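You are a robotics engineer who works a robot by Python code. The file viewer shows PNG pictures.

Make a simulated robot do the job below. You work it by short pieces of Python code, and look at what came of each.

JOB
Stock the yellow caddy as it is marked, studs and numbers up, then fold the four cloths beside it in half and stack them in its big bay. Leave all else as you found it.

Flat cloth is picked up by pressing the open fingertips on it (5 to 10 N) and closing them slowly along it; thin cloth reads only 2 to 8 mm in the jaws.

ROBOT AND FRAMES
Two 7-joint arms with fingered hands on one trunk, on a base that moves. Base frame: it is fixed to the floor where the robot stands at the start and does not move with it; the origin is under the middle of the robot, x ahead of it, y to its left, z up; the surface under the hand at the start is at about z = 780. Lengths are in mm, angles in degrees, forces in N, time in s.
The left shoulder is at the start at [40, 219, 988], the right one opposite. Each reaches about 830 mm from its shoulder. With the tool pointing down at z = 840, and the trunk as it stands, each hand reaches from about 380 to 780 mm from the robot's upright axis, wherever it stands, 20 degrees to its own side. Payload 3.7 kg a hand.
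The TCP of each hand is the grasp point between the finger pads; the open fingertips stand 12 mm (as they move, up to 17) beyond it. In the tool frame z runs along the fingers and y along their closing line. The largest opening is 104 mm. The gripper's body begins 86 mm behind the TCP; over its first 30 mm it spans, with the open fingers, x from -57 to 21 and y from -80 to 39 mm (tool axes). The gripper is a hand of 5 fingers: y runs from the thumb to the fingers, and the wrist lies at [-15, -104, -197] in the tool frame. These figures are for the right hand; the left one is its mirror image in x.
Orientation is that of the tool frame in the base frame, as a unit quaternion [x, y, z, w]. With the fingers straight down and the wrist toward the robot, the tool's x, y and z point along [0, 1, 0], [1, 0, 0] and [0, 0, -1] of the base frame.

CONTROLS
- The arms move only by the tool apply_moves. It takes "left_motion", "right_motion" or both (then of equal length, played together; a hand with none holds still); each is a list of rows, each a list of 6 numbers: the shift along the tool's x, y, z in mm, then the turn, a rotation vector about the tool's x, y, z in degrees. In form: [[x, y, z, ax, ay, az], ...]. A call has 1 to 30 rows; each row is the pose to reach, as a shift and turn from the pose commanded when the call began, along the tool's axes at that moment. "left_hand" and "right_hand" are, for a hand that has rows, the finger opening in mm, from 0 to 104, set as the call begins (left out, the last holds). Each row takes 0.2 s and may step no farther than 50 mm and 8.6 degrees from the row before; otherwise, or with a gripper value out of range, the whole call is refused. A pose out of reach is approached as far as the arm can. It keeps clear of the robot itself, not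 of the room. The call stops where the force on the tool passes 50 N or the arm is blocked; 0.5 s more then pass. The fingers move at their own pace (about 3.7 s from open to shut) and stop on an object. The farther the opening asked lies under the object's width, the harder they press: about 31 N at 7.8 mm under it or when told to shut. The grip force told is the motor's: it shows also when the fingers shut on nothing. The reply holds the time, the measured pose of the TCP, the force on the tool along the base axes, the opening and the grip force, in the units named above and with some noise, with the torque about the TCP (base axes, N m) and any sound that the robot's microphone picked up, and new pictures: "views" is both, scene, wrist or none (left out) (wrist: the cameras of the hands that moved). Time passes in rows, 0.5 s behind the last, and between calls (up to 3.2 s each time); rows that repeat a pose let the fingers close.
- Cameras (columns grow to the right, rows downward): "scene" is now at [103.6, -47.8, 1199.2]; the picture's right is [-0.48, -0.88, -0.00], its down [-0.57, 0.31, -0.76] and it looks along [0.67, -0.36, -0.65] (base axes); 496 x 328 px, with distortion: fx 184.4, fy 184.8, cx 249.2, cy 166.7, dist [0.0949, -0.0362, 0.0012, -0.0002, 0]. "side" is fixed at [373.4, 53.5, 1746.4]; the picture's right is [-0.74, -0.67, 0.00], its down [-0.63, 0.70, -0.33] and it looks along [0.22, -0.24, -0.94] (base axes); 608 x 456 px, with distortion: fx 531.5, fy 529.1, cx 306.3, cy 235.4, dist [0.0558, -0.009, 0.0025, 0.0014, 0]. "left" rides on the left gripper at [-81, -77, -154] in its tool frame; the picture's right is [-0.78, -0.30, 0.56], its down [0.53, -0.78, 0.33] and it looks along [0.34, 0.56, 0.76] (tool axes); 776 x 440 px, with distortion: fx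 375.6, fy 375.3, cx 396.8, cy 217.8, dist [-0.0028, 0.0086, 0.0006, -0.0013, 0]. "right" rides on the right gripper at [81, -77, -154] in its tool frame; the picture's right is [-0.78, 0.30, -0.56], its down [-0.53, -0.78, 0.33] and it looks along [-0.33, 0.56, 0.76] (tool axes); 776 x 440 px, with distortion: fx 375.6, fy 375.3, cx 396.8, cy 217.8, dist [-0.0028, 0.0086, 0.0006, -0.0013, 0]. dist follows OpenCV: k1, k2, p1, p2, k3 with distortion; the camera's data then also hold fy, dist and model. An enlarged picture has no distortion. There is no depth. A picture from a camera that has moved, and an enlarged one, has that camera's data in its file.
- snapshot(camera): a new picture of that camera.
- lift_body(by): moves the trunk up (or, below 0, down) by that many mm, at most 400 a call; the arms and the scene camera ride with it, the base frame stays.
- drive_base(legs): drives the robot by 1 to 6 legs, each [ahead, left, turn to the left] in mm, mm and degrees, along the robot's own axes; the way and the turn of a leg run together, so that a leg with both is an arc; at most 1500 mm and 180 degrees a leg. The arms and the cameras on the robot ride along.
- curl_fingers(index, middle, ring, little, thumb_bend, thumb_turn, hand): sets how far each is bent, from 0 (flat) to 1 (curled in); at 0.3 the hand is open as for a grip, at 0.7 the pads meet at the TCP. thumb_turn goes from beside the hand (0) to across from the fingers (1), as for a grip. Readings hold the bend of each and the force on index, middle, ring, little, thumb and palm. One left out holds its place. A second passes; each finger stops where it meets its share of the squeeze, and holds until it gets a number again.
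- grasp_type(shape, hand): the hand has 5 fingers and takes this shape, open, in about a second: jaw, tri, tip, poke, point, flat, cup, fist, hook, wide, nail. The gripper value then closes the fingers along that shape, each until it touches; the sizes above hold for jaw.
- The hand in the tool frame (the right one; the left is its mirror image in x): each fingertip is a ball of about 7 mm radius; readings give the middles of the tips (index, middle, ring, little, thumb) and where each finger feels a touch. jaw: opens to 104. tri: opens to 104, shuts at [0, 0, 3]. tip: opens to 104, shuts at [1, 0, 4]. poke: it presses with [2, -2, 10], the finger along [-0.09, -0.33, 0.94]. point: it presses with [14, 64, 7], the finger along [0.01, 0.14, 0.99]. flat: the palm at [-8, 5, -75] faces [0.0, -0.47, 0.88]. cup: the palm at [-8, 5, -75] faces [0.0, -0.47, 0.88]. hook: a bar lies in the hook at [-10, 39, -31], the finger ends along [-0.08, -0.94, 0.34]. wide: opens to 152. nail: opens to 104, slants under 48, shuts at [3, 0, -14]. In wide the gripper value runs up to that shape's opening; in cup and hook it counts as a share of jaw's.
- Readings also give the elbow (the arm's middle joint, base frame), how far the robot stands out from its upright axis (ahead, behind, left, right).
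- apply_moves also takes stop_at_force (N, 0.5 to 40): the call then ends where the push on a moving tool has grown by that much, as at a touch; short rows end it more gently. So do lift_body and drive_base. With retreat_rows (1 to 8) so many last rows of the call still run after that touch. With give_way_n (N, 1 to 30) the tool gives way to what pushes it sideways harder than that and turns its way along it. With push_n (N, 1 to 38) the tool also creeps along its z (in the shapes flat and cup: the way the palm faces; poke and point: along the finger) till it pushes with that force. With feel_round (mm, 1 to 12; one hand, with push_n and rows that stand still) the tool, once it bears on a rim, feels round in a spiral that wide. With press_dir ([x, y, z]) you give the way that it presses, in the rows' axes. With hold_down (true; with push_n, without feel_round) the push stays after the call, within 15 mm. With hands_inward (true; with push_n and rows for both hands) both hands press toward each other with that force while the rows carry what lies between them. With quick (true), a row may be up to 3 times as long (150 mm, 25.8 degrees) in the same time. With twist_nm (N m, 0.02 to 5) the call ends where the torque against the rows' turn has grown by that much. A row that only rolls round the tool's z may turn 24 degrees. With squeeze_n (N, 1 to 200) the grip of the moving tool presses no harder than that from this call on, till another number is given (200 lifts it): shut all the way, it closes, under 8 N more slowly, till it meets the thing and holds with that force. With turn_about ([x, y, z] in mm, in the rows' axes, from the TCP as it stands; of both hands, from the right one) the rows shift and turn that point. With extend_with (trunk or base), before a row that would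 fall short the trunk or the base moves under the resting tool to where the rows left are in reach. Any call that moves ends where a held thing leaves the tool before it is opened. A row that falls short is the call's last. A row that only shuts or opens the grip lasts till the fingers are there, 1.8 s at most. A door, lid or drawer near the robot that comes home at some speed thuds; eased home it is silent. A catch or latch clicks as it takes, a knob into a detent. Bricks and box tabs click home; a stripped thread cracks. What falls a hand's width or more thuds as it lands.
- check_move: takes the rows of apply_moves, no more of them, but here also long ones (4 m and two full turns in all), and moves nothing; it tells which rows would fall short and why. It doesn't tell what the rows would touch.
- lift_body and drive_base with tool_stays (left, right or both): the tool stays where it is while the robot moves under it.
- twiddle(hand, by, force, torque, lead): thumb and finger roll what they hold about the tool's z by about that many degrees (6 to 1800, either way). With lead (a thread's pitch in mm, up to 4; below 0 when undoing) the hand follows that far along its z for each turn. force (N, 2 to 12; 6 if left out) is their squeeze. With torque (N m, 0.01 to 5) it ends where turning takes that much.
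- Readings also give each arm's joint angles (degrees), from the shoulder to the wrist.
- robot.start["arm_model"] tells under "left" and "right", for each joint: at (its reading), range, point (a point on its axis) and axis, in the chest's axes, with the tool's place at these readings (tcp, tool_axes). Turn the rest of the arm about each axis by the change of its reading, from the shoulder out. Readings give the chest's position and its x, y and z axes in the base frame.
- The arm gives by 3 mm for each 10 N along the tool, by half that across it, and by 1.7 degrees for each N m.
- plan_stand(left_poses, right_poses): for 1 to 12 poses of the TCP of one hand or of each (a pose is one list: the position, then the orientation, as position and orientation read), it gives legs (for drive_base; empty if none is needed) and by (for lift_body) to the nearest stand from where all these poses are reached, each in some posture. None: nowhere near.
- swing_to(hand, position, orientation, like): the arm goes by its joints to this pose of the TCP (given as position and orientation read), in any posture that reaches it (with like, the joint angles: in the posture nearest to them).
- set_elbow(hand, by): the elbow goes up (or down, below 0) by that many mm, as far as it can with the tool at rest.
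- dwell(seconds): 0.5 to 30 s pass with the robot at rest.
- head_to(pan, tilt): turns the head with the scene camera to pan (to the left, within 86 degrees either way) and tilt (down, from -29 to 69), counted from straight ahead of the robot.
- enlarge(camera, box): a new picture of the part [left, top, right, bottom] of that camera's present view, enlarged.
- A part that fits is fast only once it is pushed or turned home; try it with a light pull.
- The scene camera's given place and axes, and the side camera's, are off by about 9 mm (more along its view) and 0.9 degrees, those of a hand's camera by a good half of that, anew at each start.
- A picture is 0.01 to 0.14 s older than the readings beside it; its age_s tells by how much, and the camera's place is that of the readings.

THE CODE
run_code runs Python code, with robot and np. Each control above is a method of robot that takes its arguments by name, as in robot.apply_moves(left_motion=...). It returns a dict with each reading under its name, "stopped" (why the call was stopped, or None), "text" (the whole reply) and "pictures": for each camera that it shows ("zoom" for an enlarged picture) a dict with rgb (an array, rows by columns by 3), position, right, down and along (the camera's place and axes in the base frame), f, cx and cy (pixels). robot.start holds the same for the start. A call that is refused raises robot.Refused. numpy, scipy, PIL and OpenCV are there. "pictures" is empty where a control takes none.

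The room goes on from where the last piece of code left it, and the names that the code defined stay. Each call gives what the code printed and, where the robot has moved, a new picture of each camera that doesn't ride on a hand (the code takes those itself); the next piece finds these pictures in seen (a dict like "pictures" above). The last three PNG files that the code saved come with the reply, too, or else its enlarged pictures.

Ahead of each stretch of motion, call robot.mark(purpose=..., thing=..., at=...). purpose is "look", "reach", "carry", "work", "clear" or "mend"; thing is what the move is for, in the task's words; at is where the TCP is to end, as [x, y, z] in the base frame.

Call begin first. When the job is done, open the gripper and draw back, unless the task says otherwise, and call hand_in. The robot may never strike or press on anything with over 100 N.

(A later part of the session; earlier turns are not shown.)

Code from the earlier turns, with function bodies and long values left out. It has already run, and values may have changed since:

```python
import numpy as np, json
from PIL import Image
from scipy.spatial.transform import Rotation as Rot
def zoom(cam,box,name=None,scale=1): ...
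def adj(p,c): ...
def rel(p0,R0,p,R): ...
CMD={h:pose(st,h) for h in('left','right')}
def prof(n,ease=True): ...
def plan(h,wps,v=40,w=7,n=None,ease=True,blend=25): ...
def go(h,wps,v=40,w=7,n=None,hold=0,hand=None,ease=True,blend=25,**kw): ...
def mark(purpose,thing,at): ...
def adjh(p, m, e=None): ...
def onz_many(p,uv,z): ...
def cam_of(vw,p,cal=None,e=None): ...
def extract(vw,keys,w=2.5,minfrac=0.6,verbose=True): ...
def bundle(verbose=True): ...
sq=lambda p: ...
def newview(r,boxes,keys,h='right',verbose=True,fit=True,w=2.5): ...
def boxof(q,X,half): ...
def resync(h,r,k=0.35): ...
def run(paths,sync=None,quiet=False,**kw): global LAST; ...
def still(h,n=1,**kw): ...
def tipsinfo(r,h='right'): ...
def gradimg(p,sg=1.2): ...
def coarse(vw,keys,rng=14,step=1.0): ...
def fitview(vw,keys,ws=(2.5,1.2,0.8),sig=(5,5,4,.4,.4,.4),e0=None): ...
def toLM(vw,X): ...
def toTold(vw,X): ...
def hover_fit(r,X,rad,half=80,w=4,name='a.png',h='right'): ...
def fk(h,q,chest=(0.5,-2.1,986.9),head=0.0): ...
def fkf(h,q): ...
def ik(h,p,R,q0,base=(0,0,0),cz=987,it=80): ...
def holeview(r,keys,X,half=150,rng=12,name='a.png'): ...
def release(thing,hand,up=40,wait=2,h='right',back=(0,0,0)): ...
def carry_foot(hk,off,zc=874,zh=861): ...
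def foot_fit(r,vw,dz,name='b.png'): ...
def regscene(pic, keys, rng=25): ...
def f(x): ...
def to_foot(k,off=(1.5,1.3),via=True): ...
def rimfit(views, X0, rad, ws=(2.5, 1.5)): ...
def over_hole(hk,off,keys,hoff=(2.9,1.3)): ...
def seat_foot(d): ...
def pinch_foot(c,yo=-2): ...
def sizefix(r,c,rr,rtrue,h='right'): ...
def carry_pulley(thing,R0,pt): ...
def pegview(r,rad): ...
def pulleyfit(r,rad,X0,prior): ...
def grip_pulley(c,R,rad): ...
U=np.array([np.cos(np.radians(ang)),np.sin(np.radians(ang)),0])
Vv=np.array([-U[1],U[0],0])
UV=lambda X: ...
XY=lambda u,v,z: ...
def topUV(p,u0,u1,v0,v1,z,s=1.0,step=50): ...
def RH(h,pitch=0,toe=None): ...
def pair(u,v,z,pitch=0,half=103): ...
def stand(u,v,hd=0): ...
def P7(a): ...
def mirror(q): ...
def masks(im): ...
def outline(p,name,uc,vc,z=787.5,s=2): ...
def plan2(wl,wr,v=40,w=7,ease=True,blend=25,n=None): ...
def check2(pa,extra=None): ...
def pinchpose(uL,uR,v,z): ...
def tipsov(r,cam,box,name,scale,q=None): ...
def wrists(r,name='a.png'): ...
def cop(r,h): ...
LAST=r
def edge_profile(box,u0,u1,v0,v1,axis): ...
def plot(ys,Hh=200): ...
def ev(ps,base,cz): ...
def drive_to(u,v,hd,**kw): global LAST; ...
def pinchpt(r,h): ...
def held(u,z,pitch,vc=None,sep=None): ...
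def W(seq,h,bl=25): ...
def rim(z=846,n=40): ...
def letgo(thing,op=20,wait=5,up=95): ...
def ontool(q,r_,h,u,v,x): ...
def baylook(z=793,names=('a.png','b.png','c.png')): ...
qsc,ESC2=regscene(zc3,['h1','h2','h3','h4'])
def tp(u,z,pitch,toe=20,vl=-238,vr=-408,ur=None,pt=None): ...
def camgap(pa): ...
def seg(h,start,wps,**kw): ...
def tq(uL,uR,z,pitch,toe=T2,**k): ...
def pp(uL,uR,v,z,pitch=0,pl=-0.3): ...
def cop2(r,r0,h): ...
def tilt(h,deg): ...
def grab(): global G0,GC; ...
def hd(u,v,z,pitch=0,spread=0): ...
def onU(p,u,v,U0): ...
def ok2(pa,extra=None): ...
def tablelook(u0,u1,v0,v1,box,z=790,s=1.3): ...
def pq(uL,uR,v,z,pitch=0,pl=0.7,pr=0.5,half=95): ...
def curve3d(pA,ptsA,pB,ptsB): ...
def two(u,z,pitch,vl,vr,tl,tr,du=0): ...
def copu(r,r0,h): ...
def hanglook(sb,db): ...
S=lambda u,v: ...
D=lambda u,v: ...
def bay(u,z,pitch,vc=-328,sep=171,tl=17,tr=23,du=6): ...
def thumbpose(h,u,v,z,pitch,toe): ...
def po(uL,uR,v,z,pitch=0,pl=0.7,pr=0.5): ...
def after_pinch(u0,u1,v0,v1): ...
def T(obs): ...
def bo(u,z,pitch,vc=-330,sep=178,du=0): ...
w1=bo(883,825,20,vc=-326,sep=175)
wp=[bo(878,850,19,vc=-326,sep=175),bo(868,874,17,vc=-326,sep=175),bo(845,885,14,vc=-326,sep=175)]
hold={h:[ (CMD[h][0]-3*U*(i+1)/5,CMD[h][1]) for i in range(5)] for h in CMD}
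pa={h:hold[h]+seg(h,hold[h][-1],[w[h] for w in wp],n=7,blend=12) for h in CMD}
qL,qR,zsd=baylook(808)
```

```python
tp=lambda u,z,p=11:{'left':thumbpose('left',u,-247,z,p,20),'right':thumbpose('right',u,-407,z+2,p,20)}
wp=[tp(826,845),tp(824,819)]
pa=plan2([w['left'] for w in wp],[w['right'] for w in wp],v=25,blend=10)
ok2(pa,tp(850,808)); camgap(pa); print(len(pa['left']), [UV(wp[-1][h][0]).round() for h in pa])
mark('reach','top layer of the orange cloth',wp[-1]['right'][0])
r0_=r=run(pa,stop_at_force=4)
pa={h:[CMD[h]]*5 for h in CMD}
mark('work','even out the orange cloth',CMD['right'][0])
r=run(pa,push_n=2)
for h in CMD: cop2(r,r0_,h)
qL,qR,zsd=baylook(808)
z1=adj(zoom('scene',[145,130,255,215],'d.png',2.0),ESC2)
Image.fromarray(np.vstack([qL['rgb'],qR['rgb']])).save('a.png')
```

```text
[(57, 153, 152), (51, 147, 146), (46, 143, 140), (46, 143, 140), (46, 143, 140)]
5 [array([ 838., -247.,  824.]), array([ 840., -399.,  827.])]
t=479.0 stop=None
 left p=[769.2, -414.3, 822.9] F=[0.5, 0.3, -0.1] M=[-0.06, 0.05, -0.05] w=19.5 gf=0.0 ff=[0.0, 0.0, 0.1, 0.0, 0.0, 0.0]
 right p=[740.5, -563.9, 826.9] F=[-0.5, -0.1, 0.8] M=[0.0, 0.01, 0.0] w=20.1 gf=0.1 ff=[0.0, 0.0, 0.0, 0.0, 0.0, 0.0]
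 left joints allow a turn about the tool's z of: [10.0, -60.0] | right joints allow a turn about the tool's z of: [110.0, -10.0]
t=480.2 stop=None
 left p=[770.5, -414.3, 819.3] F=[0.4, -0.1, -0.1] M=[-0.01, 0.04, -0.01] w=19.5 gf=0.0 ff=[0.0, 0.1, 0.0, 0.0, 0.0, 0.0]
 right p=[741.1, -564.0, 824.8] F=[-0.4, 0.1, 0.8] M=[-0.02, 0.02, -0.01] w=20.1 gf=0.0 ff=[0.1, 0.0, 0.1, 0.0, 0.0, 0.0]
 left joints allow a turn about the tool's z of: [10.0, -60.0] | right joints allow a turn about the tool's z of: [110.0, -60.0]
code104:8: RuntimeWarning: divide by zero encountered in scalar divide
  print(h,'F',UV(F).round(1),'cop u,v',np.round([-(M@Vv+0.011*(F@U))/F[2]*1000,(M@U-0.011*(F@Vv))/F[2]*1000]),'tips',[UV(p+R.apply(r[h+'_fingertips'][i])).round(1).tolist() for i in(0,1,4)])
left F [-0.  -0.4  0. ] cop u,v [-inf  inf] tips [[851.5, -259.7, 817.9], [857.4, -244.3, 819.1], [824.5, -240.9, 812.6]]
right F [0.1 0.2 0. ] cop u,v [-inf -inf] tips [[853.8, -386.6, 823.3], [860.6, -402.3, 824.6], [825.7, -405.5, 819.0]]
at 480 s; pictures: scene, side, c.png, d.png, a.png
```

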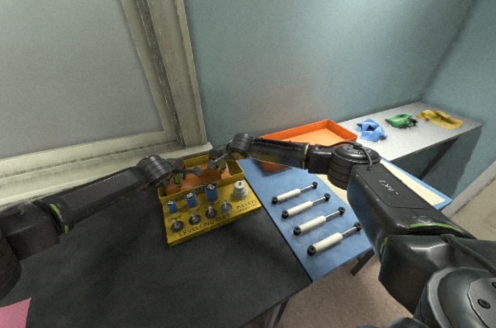

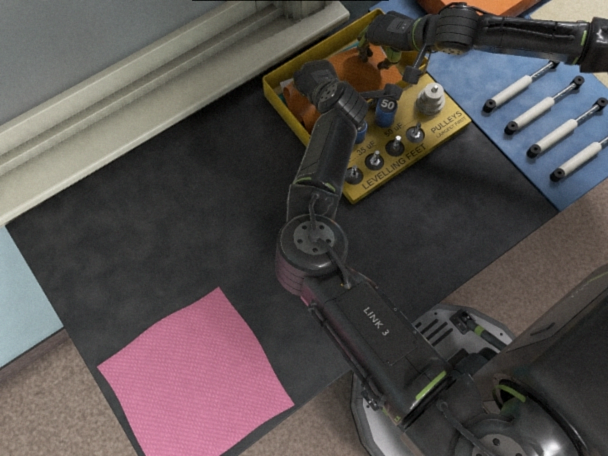

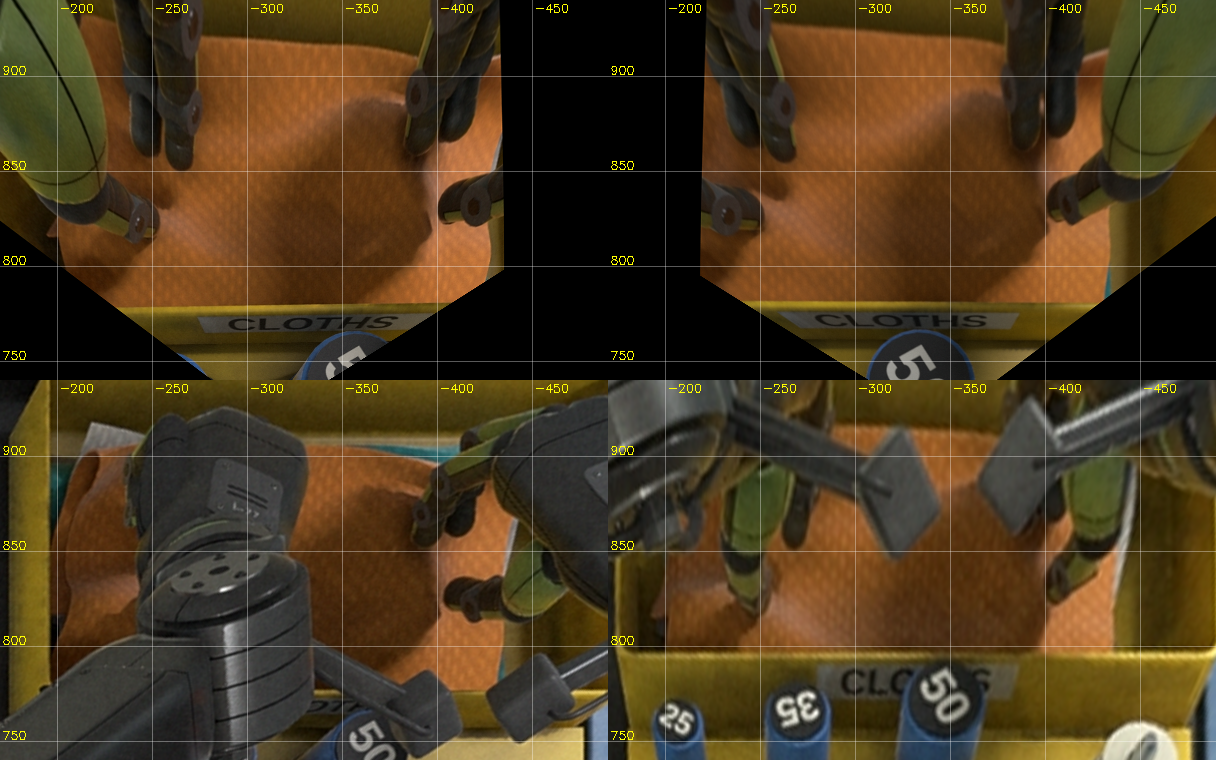

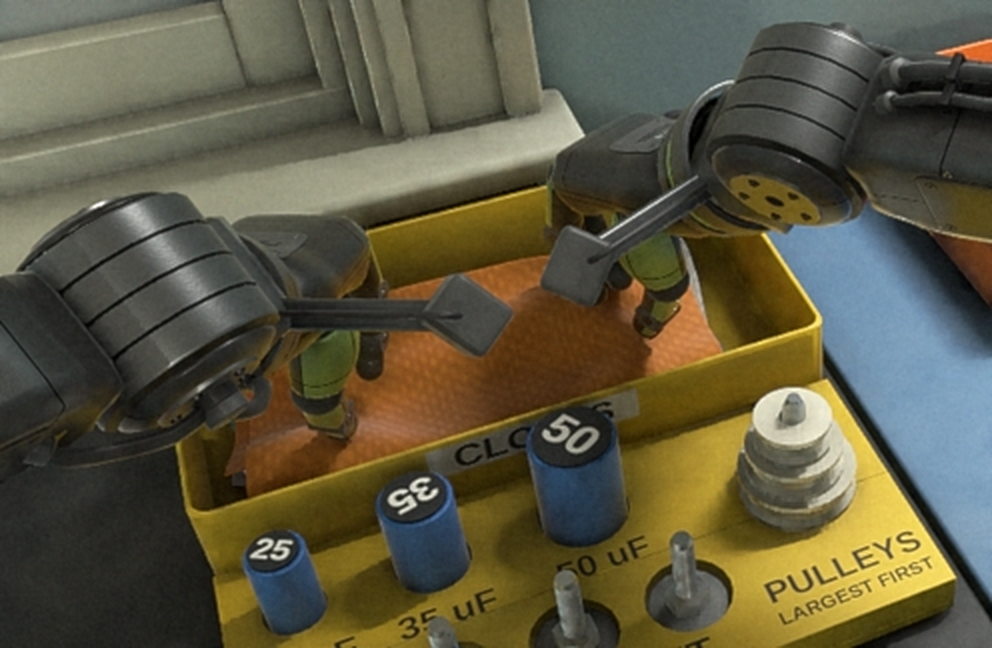

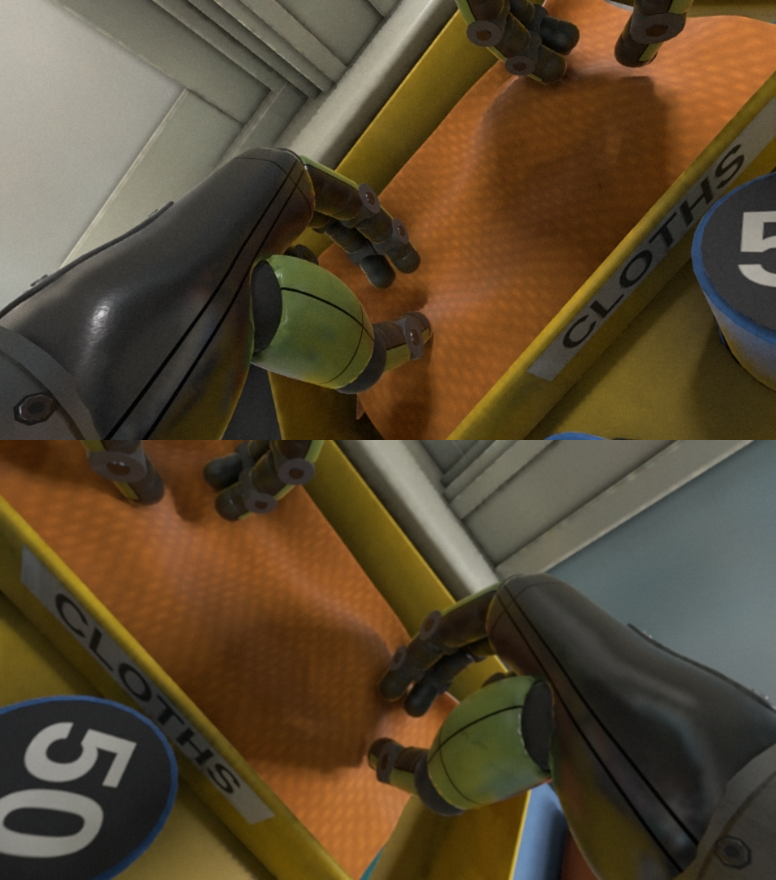

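```python
dz={'left':4,'right':9}
pa={h:[(CMD[h][0]-[0,0,dz[h]*min(1,(i+1)/3)],CMD[h][1]) for i in range(7)] for h in CMD}
r=run(pa,push_n=2)
for h in CMD: cop2(r,r0_,h)
```

```text
t=482.1 stop=None
 left p=[772.2, -414.2, 809.4] F=[0.3, -0.2, 0.2] M=[0.0, 0.05, -0.01] w=19.5 gf=0.0 ff=[0.0, 0.1, 0.0, 0.0, 0.0, 0.1]
 right p=[740.9, -563.8, 814.5] F=[-0.5, 0.3, 0.8] M=[-0.04, 0.0, -0.03] w=20.1 gf=0.0 ff=[0.1, 0.0, 0.1, 0.0, 0.1, 0.0]
 left joints allow a turn about the tool's z of: [10.0, -50.0] | right joints allow a turn about the tool's z of: [110.0, -10.0]
left F [-0.1 -0.5  0.3] cop u,v [-38. 215.] tips [[853.1, -259.3, 808.0], [859.1, -243.8, 809.2], [826.1, -240.5, 802.7]]
right F [-0.1  0.4  0. ] cop u,v [ inf -inf] tips [[853.5, -386.5, 813.0], [860.4, -402.1, 814.3], [825.5, -405.3, 808.7]]
at 482 s; pictures: scene, side
```

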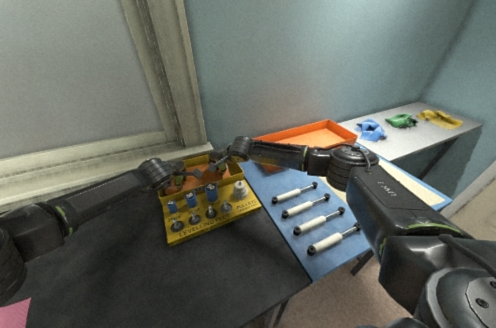

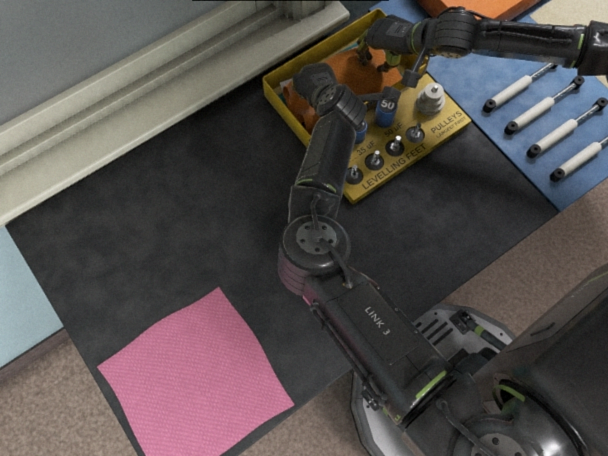

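```python
dz={'left':1,'right':6}
pa={h:[(CMD[h][0]-[0,0,dz[h]*min(1,(i+1)/2)],CMD[h][1]) for i in range(6)] for h in CMD}
r=run(pa,push_n=2)
for h in CMD: cop2(r,r0_,h)
qL,qR,zsd=baylook(805)
z1=adj(zoom('scene',[145,130,255,215],'d.png',2.0),ESC2)
Image.fromarray(np.vstack([qL['rgb'],qR['rgb']])).save('a.png')
```

```text
t=483.9 stop=None
 left p=[771.7, -414.6, 806.1] F=[-0.4, 0.6, 2.1] M=[0.0, 0.03, -0.01] w=19.5 gf=0.1 ff=[0.0, 0.0, 0.0, 0.0, 0.0, 0.0]
 right p=[741.1, -563.6, 807.9] F=[0.2, 0.1, 1.7] M=[0.01, 0.0, 0.0] w=19.1 gf=0.0 ff=[0.0, 0.1, 0.0, 0.0, 0.0, 0.1]
 left joints allow a turn about the tool's z of: [10.0, -50.0] | right joints allow a turn about the tool's z of: [110.0, -10.0]
left F [-0.9  0.1  2.2] cop u,v [ 8. 28.] tips [[852.7, -259.8, 804.7], [858.7, -244.3, 805.9], [825.7, -241.0, 799.4]]
right F [0.6 0.3 0.9] cop u,v [1. 9.] tips [[853.7, -386.2, 806.4], [860.6, -401.9, 807.7], [826.3, -404.8, 803.8]]
at 484 s; pictures: scene, side, c.png, d.png, a.png
```

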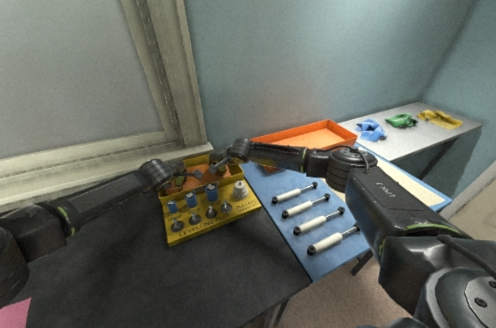

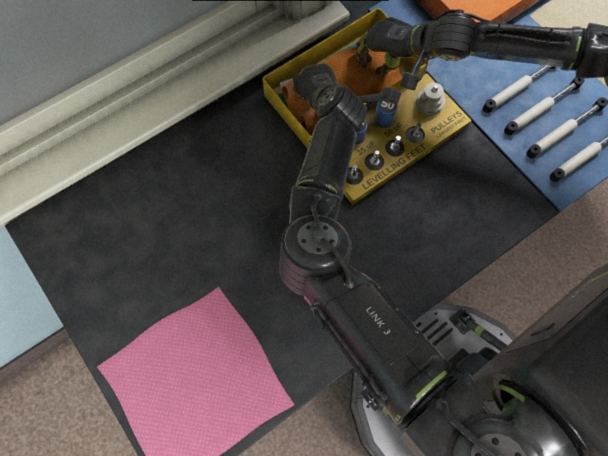

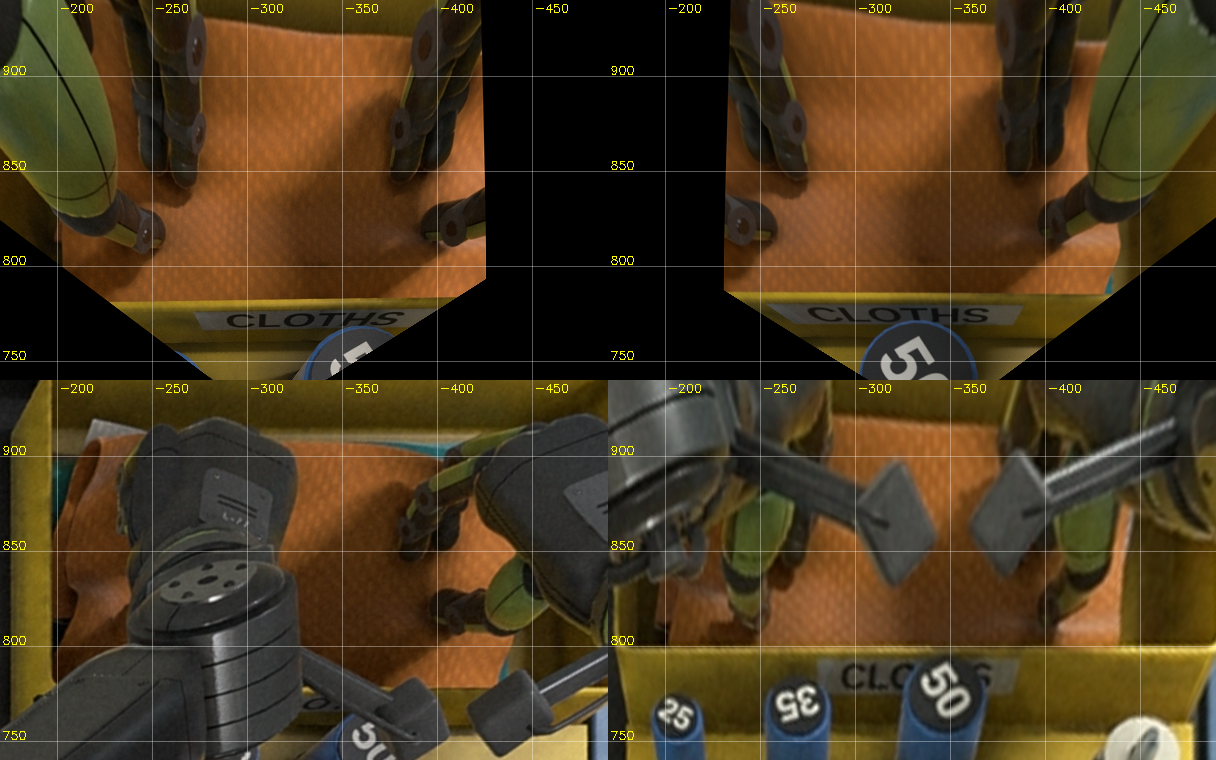

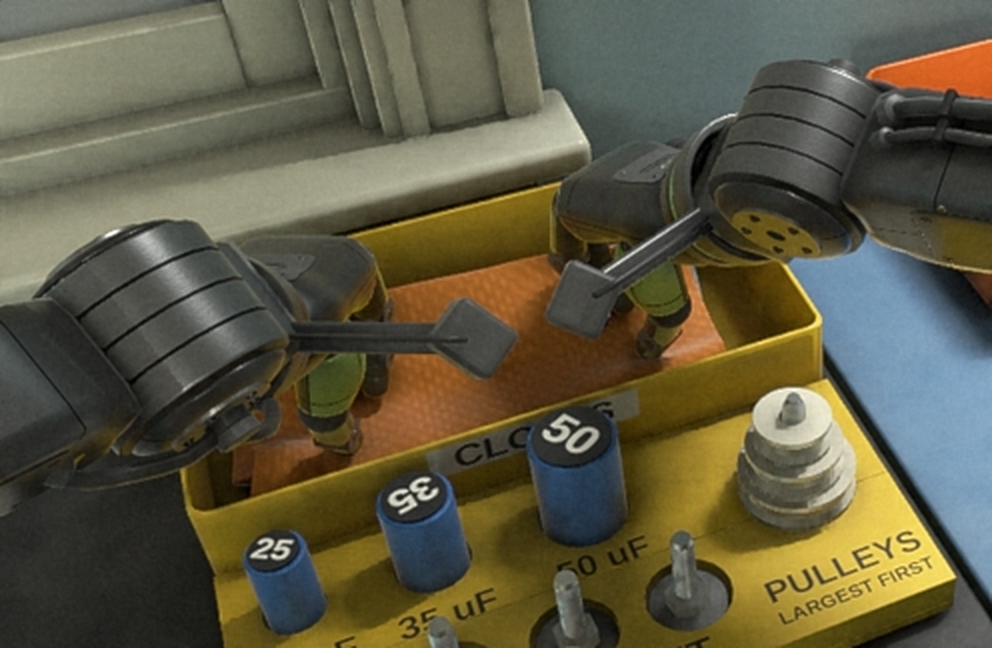

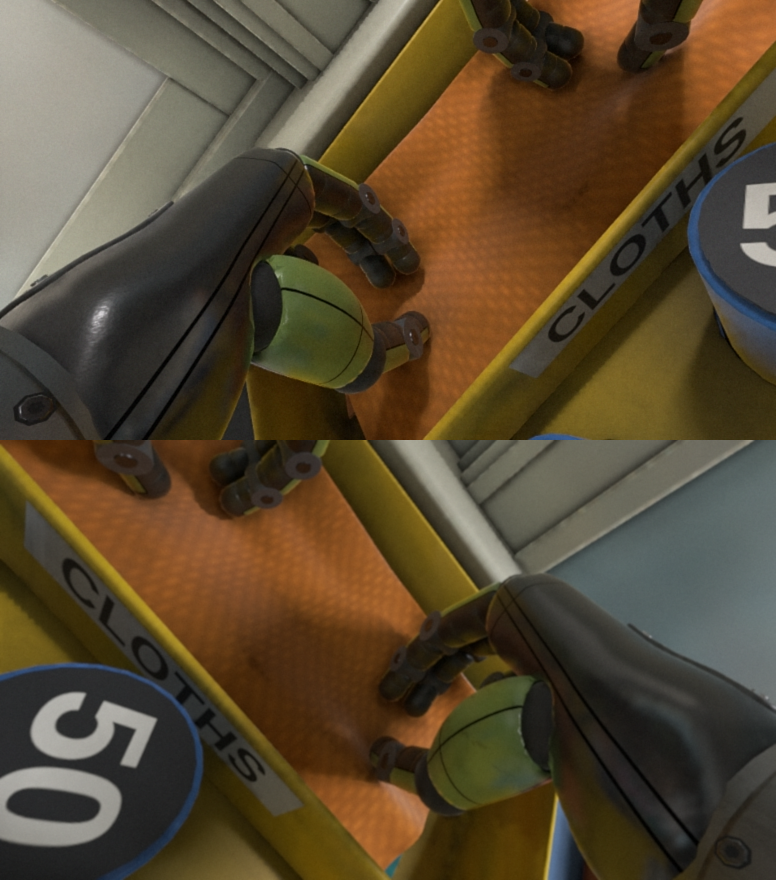

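```python
def slide(h,du,dv,dpitch,n):
    p,R=CMD[h]; t=np.array(LAST[h+'_fingertips'][4]); tp0=p+R.apply(t); out=[]
    for i in range(n):
        a=(i+1)/n; Rn=Rot.from_rotvec(-np.radians(dpitch*a)*Vv)*R
        out.append((tp0+a*(du*U+dv*Vv)-Rn.apply(t),Rn))
    return out
pa={h:slide(h,20,0,5,6) for h in CMD}
ok2(pa); mark('work','even out the orange cloth',pa['right'][-1][0])
r=run(pa,push_n=2)
for h in CMD: cop2(r,r0_,h)
wp=[{h:(CMD[h][0]+[0,0,35],CMD[h][1]) for h in CMD},bo(845,900,12,vc=-326,sep=185)]
pa=plan2([w['left'] for w in wp],[w['right'] for w in wp],v=30,blend=15)
ok2(pa); camgap(pa); mark('clear','orange cloth',pa['right'][-1][0])
r=run(pa)
qL,qR,zsd=baylook(803)
z1=adj(zoom('scene',[145,130,255,215],'d.png',2.0),ESC2)
Image.fromarray(np.vstack([qL['rgb'],qR['rgb']])).save('a.png')
```

```text
t=485.8 stop=None
 left p=[791.2, -418.2, 807.6] F=[-0.1, 0.0, -0.1] M=[-0.04, -0.02, 0.0] w=19.1 gf=0.1 ff=[0.0, 0.0, 0.0, 0.0, 0.0, 0.1]
 right p=[760.2, -567.3, 810.5] F=[-0.7, -0.2, 0.7] M=[0.01, 0.0, 0.01] w=17.5 gf=0.0 ff=[0.0, 0.0, 0.0, 0.1, 0.0, 0.0]
 left joints allow a turn about the tool's z of: [10.0, -50.0] | right joints allow a turn about the tool's z of: [110.0, -10.0]
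left F [-0.5 -0.4  0. ] cop u,v [inf inf] tips [[872.6, -259.3, 807.3], [878.4, -243.8, 808.9], [846.1, -240.5, 799.7]]
right F [-0.2 -0.1 -0.1] cop u,v [ -97. -134.] tips [[873.2, -385.9, 810.1], [880.0, -401.6, 811.9], [846.0, -404.2, 803.9]]
[(46, 142, 140), (46, 142, 141), (52, 147, 146), (61, 156, 156), (67, 162, 162), (71, 165, 165)]
t=487.5 stop=None
 left p=[778.1, -396.5, 900.2] F=[-0.2, 0.0, -0.3] M=[-0.03, -0.04, 0.01] w=19.8 gf=0.1 ff=[0.0, 0.1, 0.1, 0.0, 0.0, 0.0]
 right p=[740.8, -582.4, 900.0] F=[-0.3, 0.3, 0.4] M=[-0.04, -0.01, -0.04] w=17.5 gf=0.0 ff=[0.0, 0.1, 0.0, 0.0, 0.0, 0.1]
 left joints allow a turn about the tool's z of: [20.0, -60.0] | right joints allow a turn about the tool's z of: [120.0, -70.0]
at 487 s; pictures: scene, side, c.png, d.png, a.png
```

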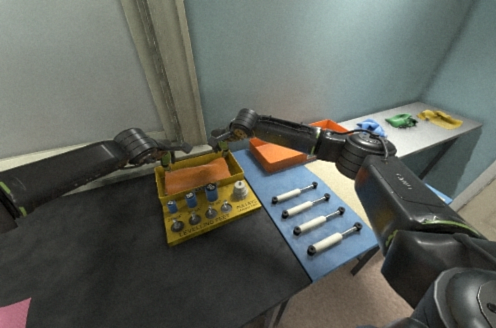

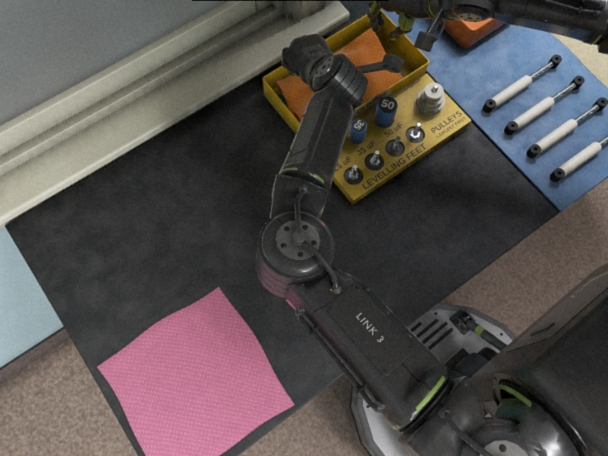

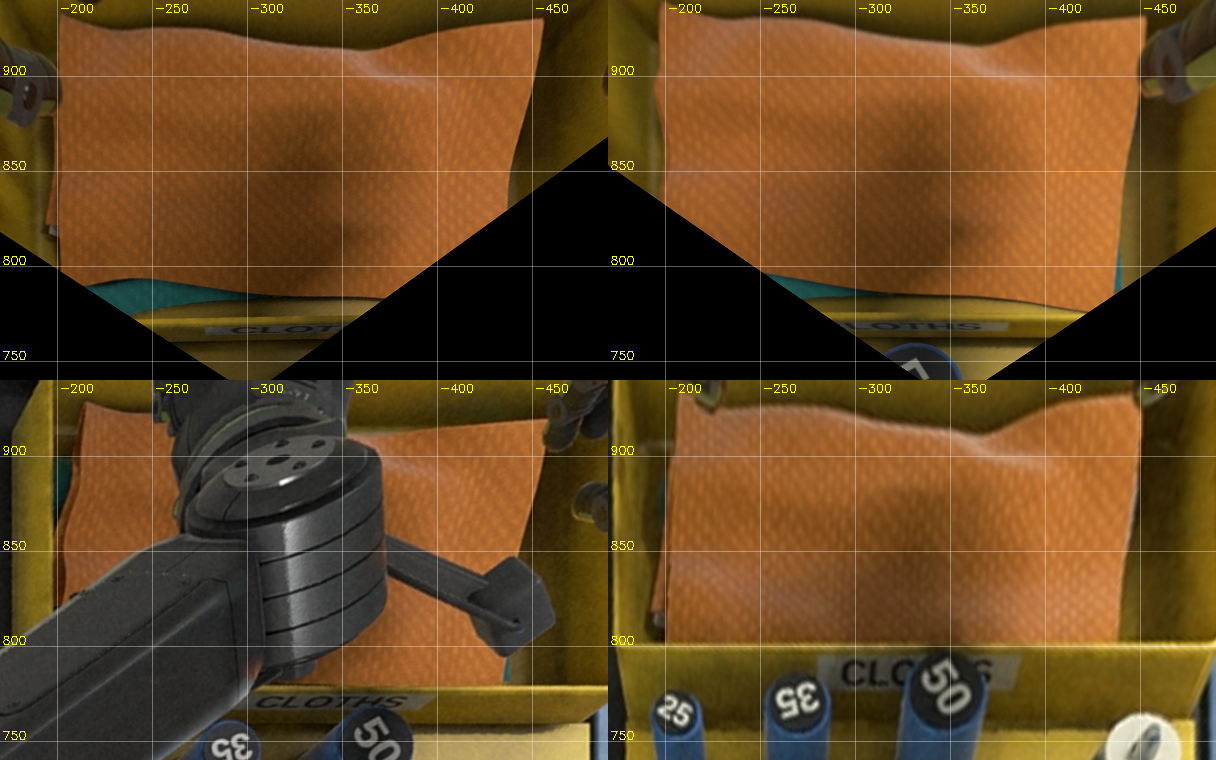

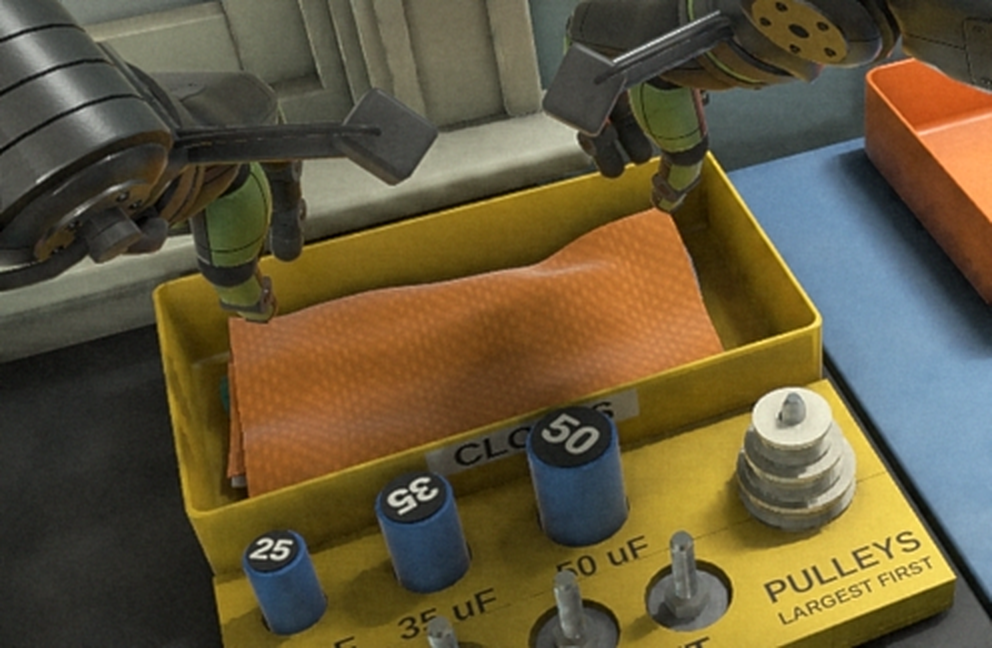

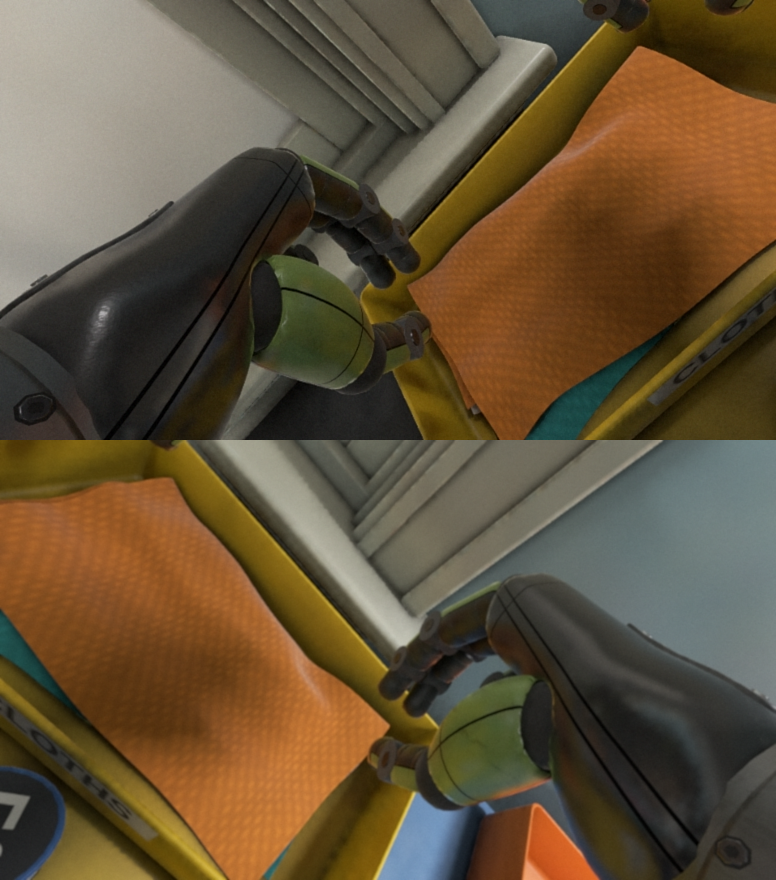

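```python
za=adj(zoom('scene',[162,170,192,200]),ESC2); zb=adj(zoom('scene',[210,152,240,186]),ESC2)
zc=zoom('left',[400,270,600,440]); zd=zoom('left',[620,30,776,170]); ze=zoom('right',[200,260,420,440]); zf=zoom('right',[0,10,200,160])
zg=sq(zoom('side',[262,70,322,135])); zh=sq(zoom('side',[355,20,425,90]))
def fit(z,w=600,h=440): return np.array(Image.fromarray(z['rgb']).resize((w,h),Image.LANCZOS))
Image.fromarray(np.vstack([np.hstack([fit(za),fit(zb)]),np.hstack([fit(zg),fit(zh)])])).save('a.png')
Image.fromarray(np.vstack([np.hstack([fit(zc),fit(zd)]),np.hstack([fit(zf),fit(ze)])])).save('b.png')
print('fold right end'); T([(qL,639,46),(qR,388,284)]); T([(qL,639,46),(z1,657/2,210/2)])
print('fold left end'); T([(qL,409,285),(qR,172,39)]); T([(qL,409,285),(z1,229/2,319/2)])
print('low left corner'); T([(qL,467,410),(z1,229/2,476/2)])
```

```text
fold right end
[ 915.7 -444.8  818.2] [0.5, 0.5]
[ 910.7 -441.1  820. ] [2.2, 2.2]
fold left end
[ 926.6 -206.7  811.4] [2.6, 2.6]
[ 919.9 -208.6  814.1] [0.6, 0.6]
low left corner
[ 823.  -192.6  799.4] [0.9, 0.9]
at 487 s; pictures: a.png, b.png
```

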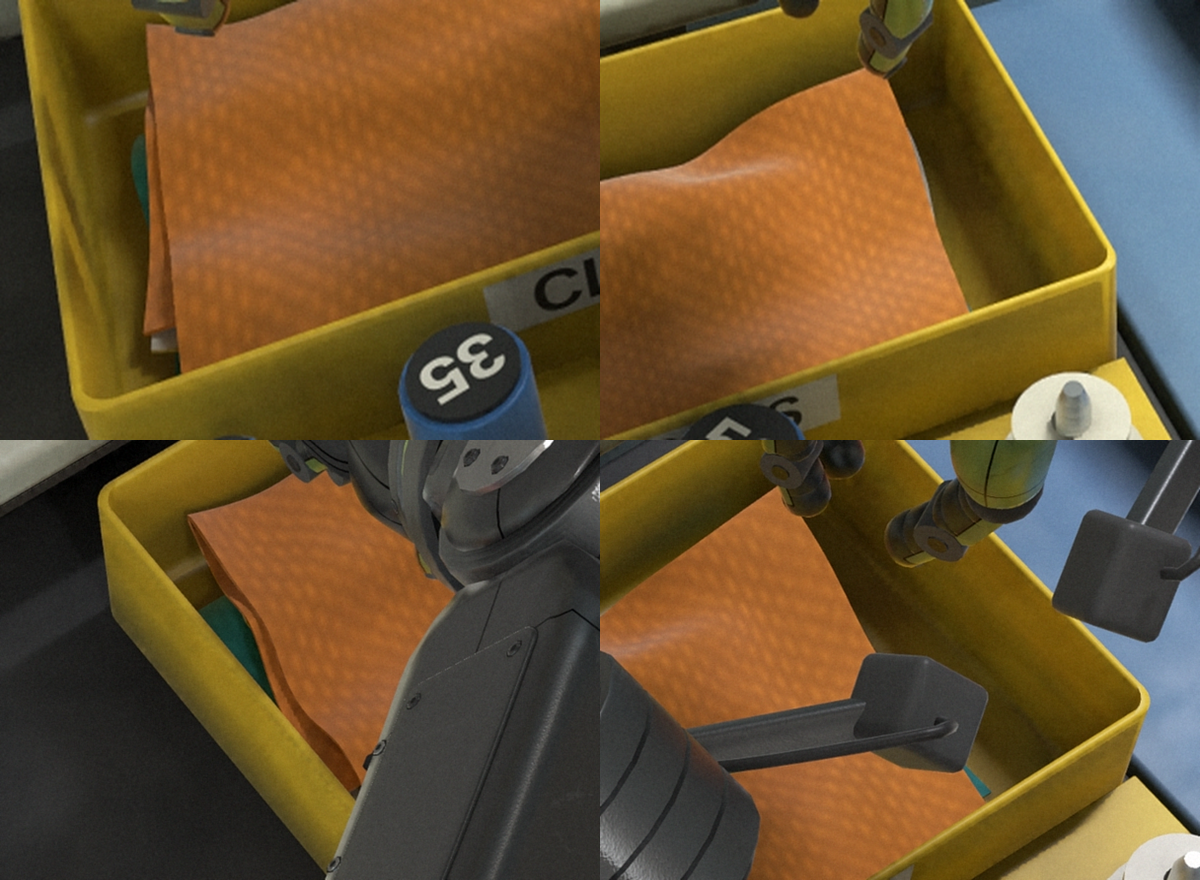

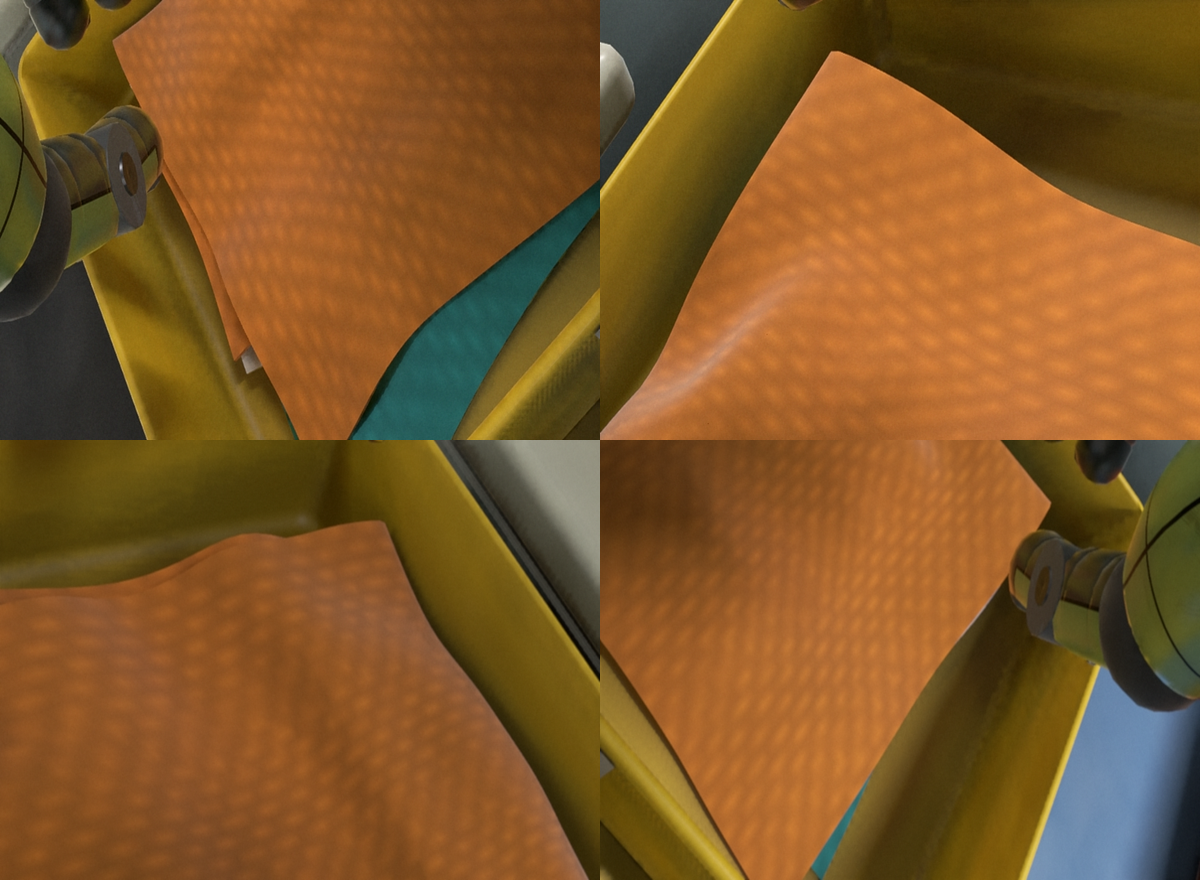

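```python
def bp(u,z,pitch,sep=166,du=8,vc=-321,t=16): return bay(u,z,pitch,vc=vc,sep=sep,tl=t,tr=t,du=du)
for pt in (0,1.5,3,5):
    w=bp(860,803,pt)
    t=robot.check_move(**{h+'_motion':[[float(x) for x in rel(*CMD[h],*w[h])]] for h in w})['text']; print(pt,t[:300])
camgap({h:[bp(860,803,2)[h]] for h in CMD})
print(LAST['left_joint angles'],LAST['right_joint angles'],LAST['chest position'])
```

```text
0 every row is in reach
left fingertips at the last pose, as now bent (base frame): [[808.0, -419.0, 799.0], [816.0, -404.0, 799.0], [803.0, -379.0, 859.0], [807.0, -369.0, 865.0], [782.0, -397.0, 799.0]]
right fingertips at the last pose, as now bent (base frame): [[772.0, -560.0, 799.0], [773.0, -57
1.5 every row is in reach
left fingertips at the last pose, as now bent (base frame): [[808.0, -419.0, 799.0], [816.0, -404.0, 799.0], [801.0, -379.0, 859.0], [806.0, -369.0, 865.0], [783.0, -397.0, 799.0]]
right fingertips at the last pose, as now bent (base frame): [[772.0, -560.0, 799.0], [773.0, -57
3 every row is in reach
left fingertips at the last pose, as now bent (base frame): [[808.0, -419.0, 799.0], [816.0, -404.0, 799.0], [800.0, -379.0, 858.0], [804.0, -368.0, 865.0], [783.0, -397.0, 799.0]]
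right fingertips at the last pose, as now bent (base frame): [[772.0, -560.0, 800.0], [773.0, -57
5 every row is in reach
left fingertips at the last pose, as now bent (base frame): [[808.0, -419.0, 800.0], [816.0, -404.0, 800.0], [798.0, -378.0, 858.0], [802.0, -368.0, 865.0], [783.0, -397.0, 798.0]]
right fingertips at the last pose, as now bent (base frame): [[772.0, -560.0, 800.0], [773.0, -57
[(50, 144, 149)]
[90.5, 7.3, -100.0, 62.5, -125.0, 47.6, -126.6] [78.1, 42.7, -78.8, 80.0, 55.1, -48.6, 30.2] [119.1, -254.5, 1117.5]
at 487 s; pictures: scene, side
```

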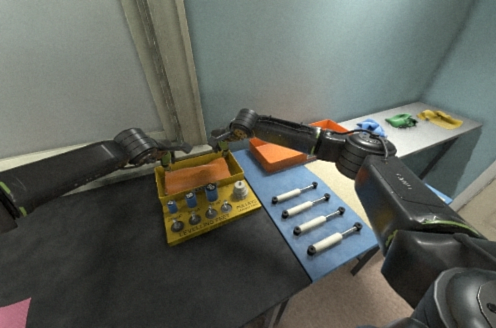

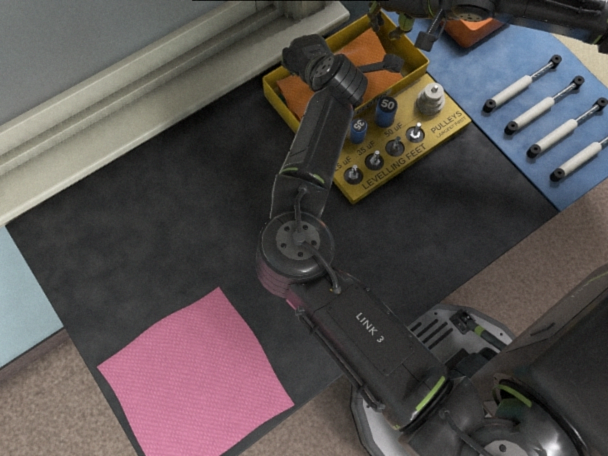

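```python
wp=[bp(853,862,4,du=6),bp(857,830,2.2,du=6)]
pa=plan2([w['left'] for w in wp],[w['right'] for w in wp],v=25,blend=10,n=6)
ok2(pa); camgap(pa)
mark('mend','orange cloth: pinch its top layer to lay it again',bp(857,805,2.2,du=6)['right'][0])
r0_=r=run(pa,left_hand=44,right_hand=44)
w=bp(857,805,2.2,du=6); w['right']=(w['right'][0]+[0,0,1.5],w['right'][1])
pa={h:plan(h,[w[h]],n=5,ease=False) for h in w}
r=run(pa,stop_at_force=3)
for h in CMD: cop2(r,r0_,h)
qL,qR,zsd=baylook(805)
zsd=sq(zoom('side',[250,10,440,160],'b.png',1.6))
Image.fromarray(np.vstack([qL['rgb'],qR['rgb']])).save('a.png')
```

```text
[(67, 162, 162), (60, 155, 157), (52, 147, 150), (50, 145, 148), (50, 145, 148), (50, 145, 148)]
t=489.2 stop=None
 left p=[793.9, -404.2, 829.1] F=[0.5, 0.4, 0.1] M=[-0.05, 0.07, -0.03] w=43.9 gf=0.0 ff=[0.0, 0.0, 0.0, 0.0, 0.1, 0.1]
 right p=[754.4, -569.4, 830.3] F=[-0.4, 0.3, 0.6] M=[-0.05, -0.01, -0.03] w=43.6 gf=0.1 ff=[0.0, 0.1, 0.1, 0.0, 0.0, 0.0]
 left joints allow a turn about the tool's z of: [10.0, -30.0] | right joints allow a turn about the tool's z of: [90.0, -40.0]
t=491.4 stop=None
 left p=[792.9, -403.8, 805.7] F=[0.3, 0.2, 0.8] M=[-0.07, 0.02, -0.04] w=43.6 gf=0.0 ff=[0.0, 0.0, 0.1, 0.0, 0.0, 0.0]
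 right p=[753.7, -569.4, 806.9] F=[-0.2, 0.0, 2.0] M=[-0.03, 0.0, 0.0] w=42.9 gf=0.0 ff=[0.0, 0.0, 0.0, 0.0, 0.0, 0.0]
 left joints allow a turn about the tool's z of: [10.0, -30.0] | right joints allow a turn about the tool's z of: [80.0, -40.0]
left F [-0.2 -0.2  0.7] cop u,v [ 78. -10.] tips [[884.7, -247.9, 803.5], [889.4, -231.2, 803.0], [830.5, -223.7, 801.4]]
right F [ 0.3 -0.3  1.4] cop u,v [-12.  14.] tips [[880.5, -384.4, 803.1], [886.4, -402.2, 803.9], [825.5, -410.0, 802.4]]
at 492 s; pictures: scene, side, c.png, b.png, a.png
```

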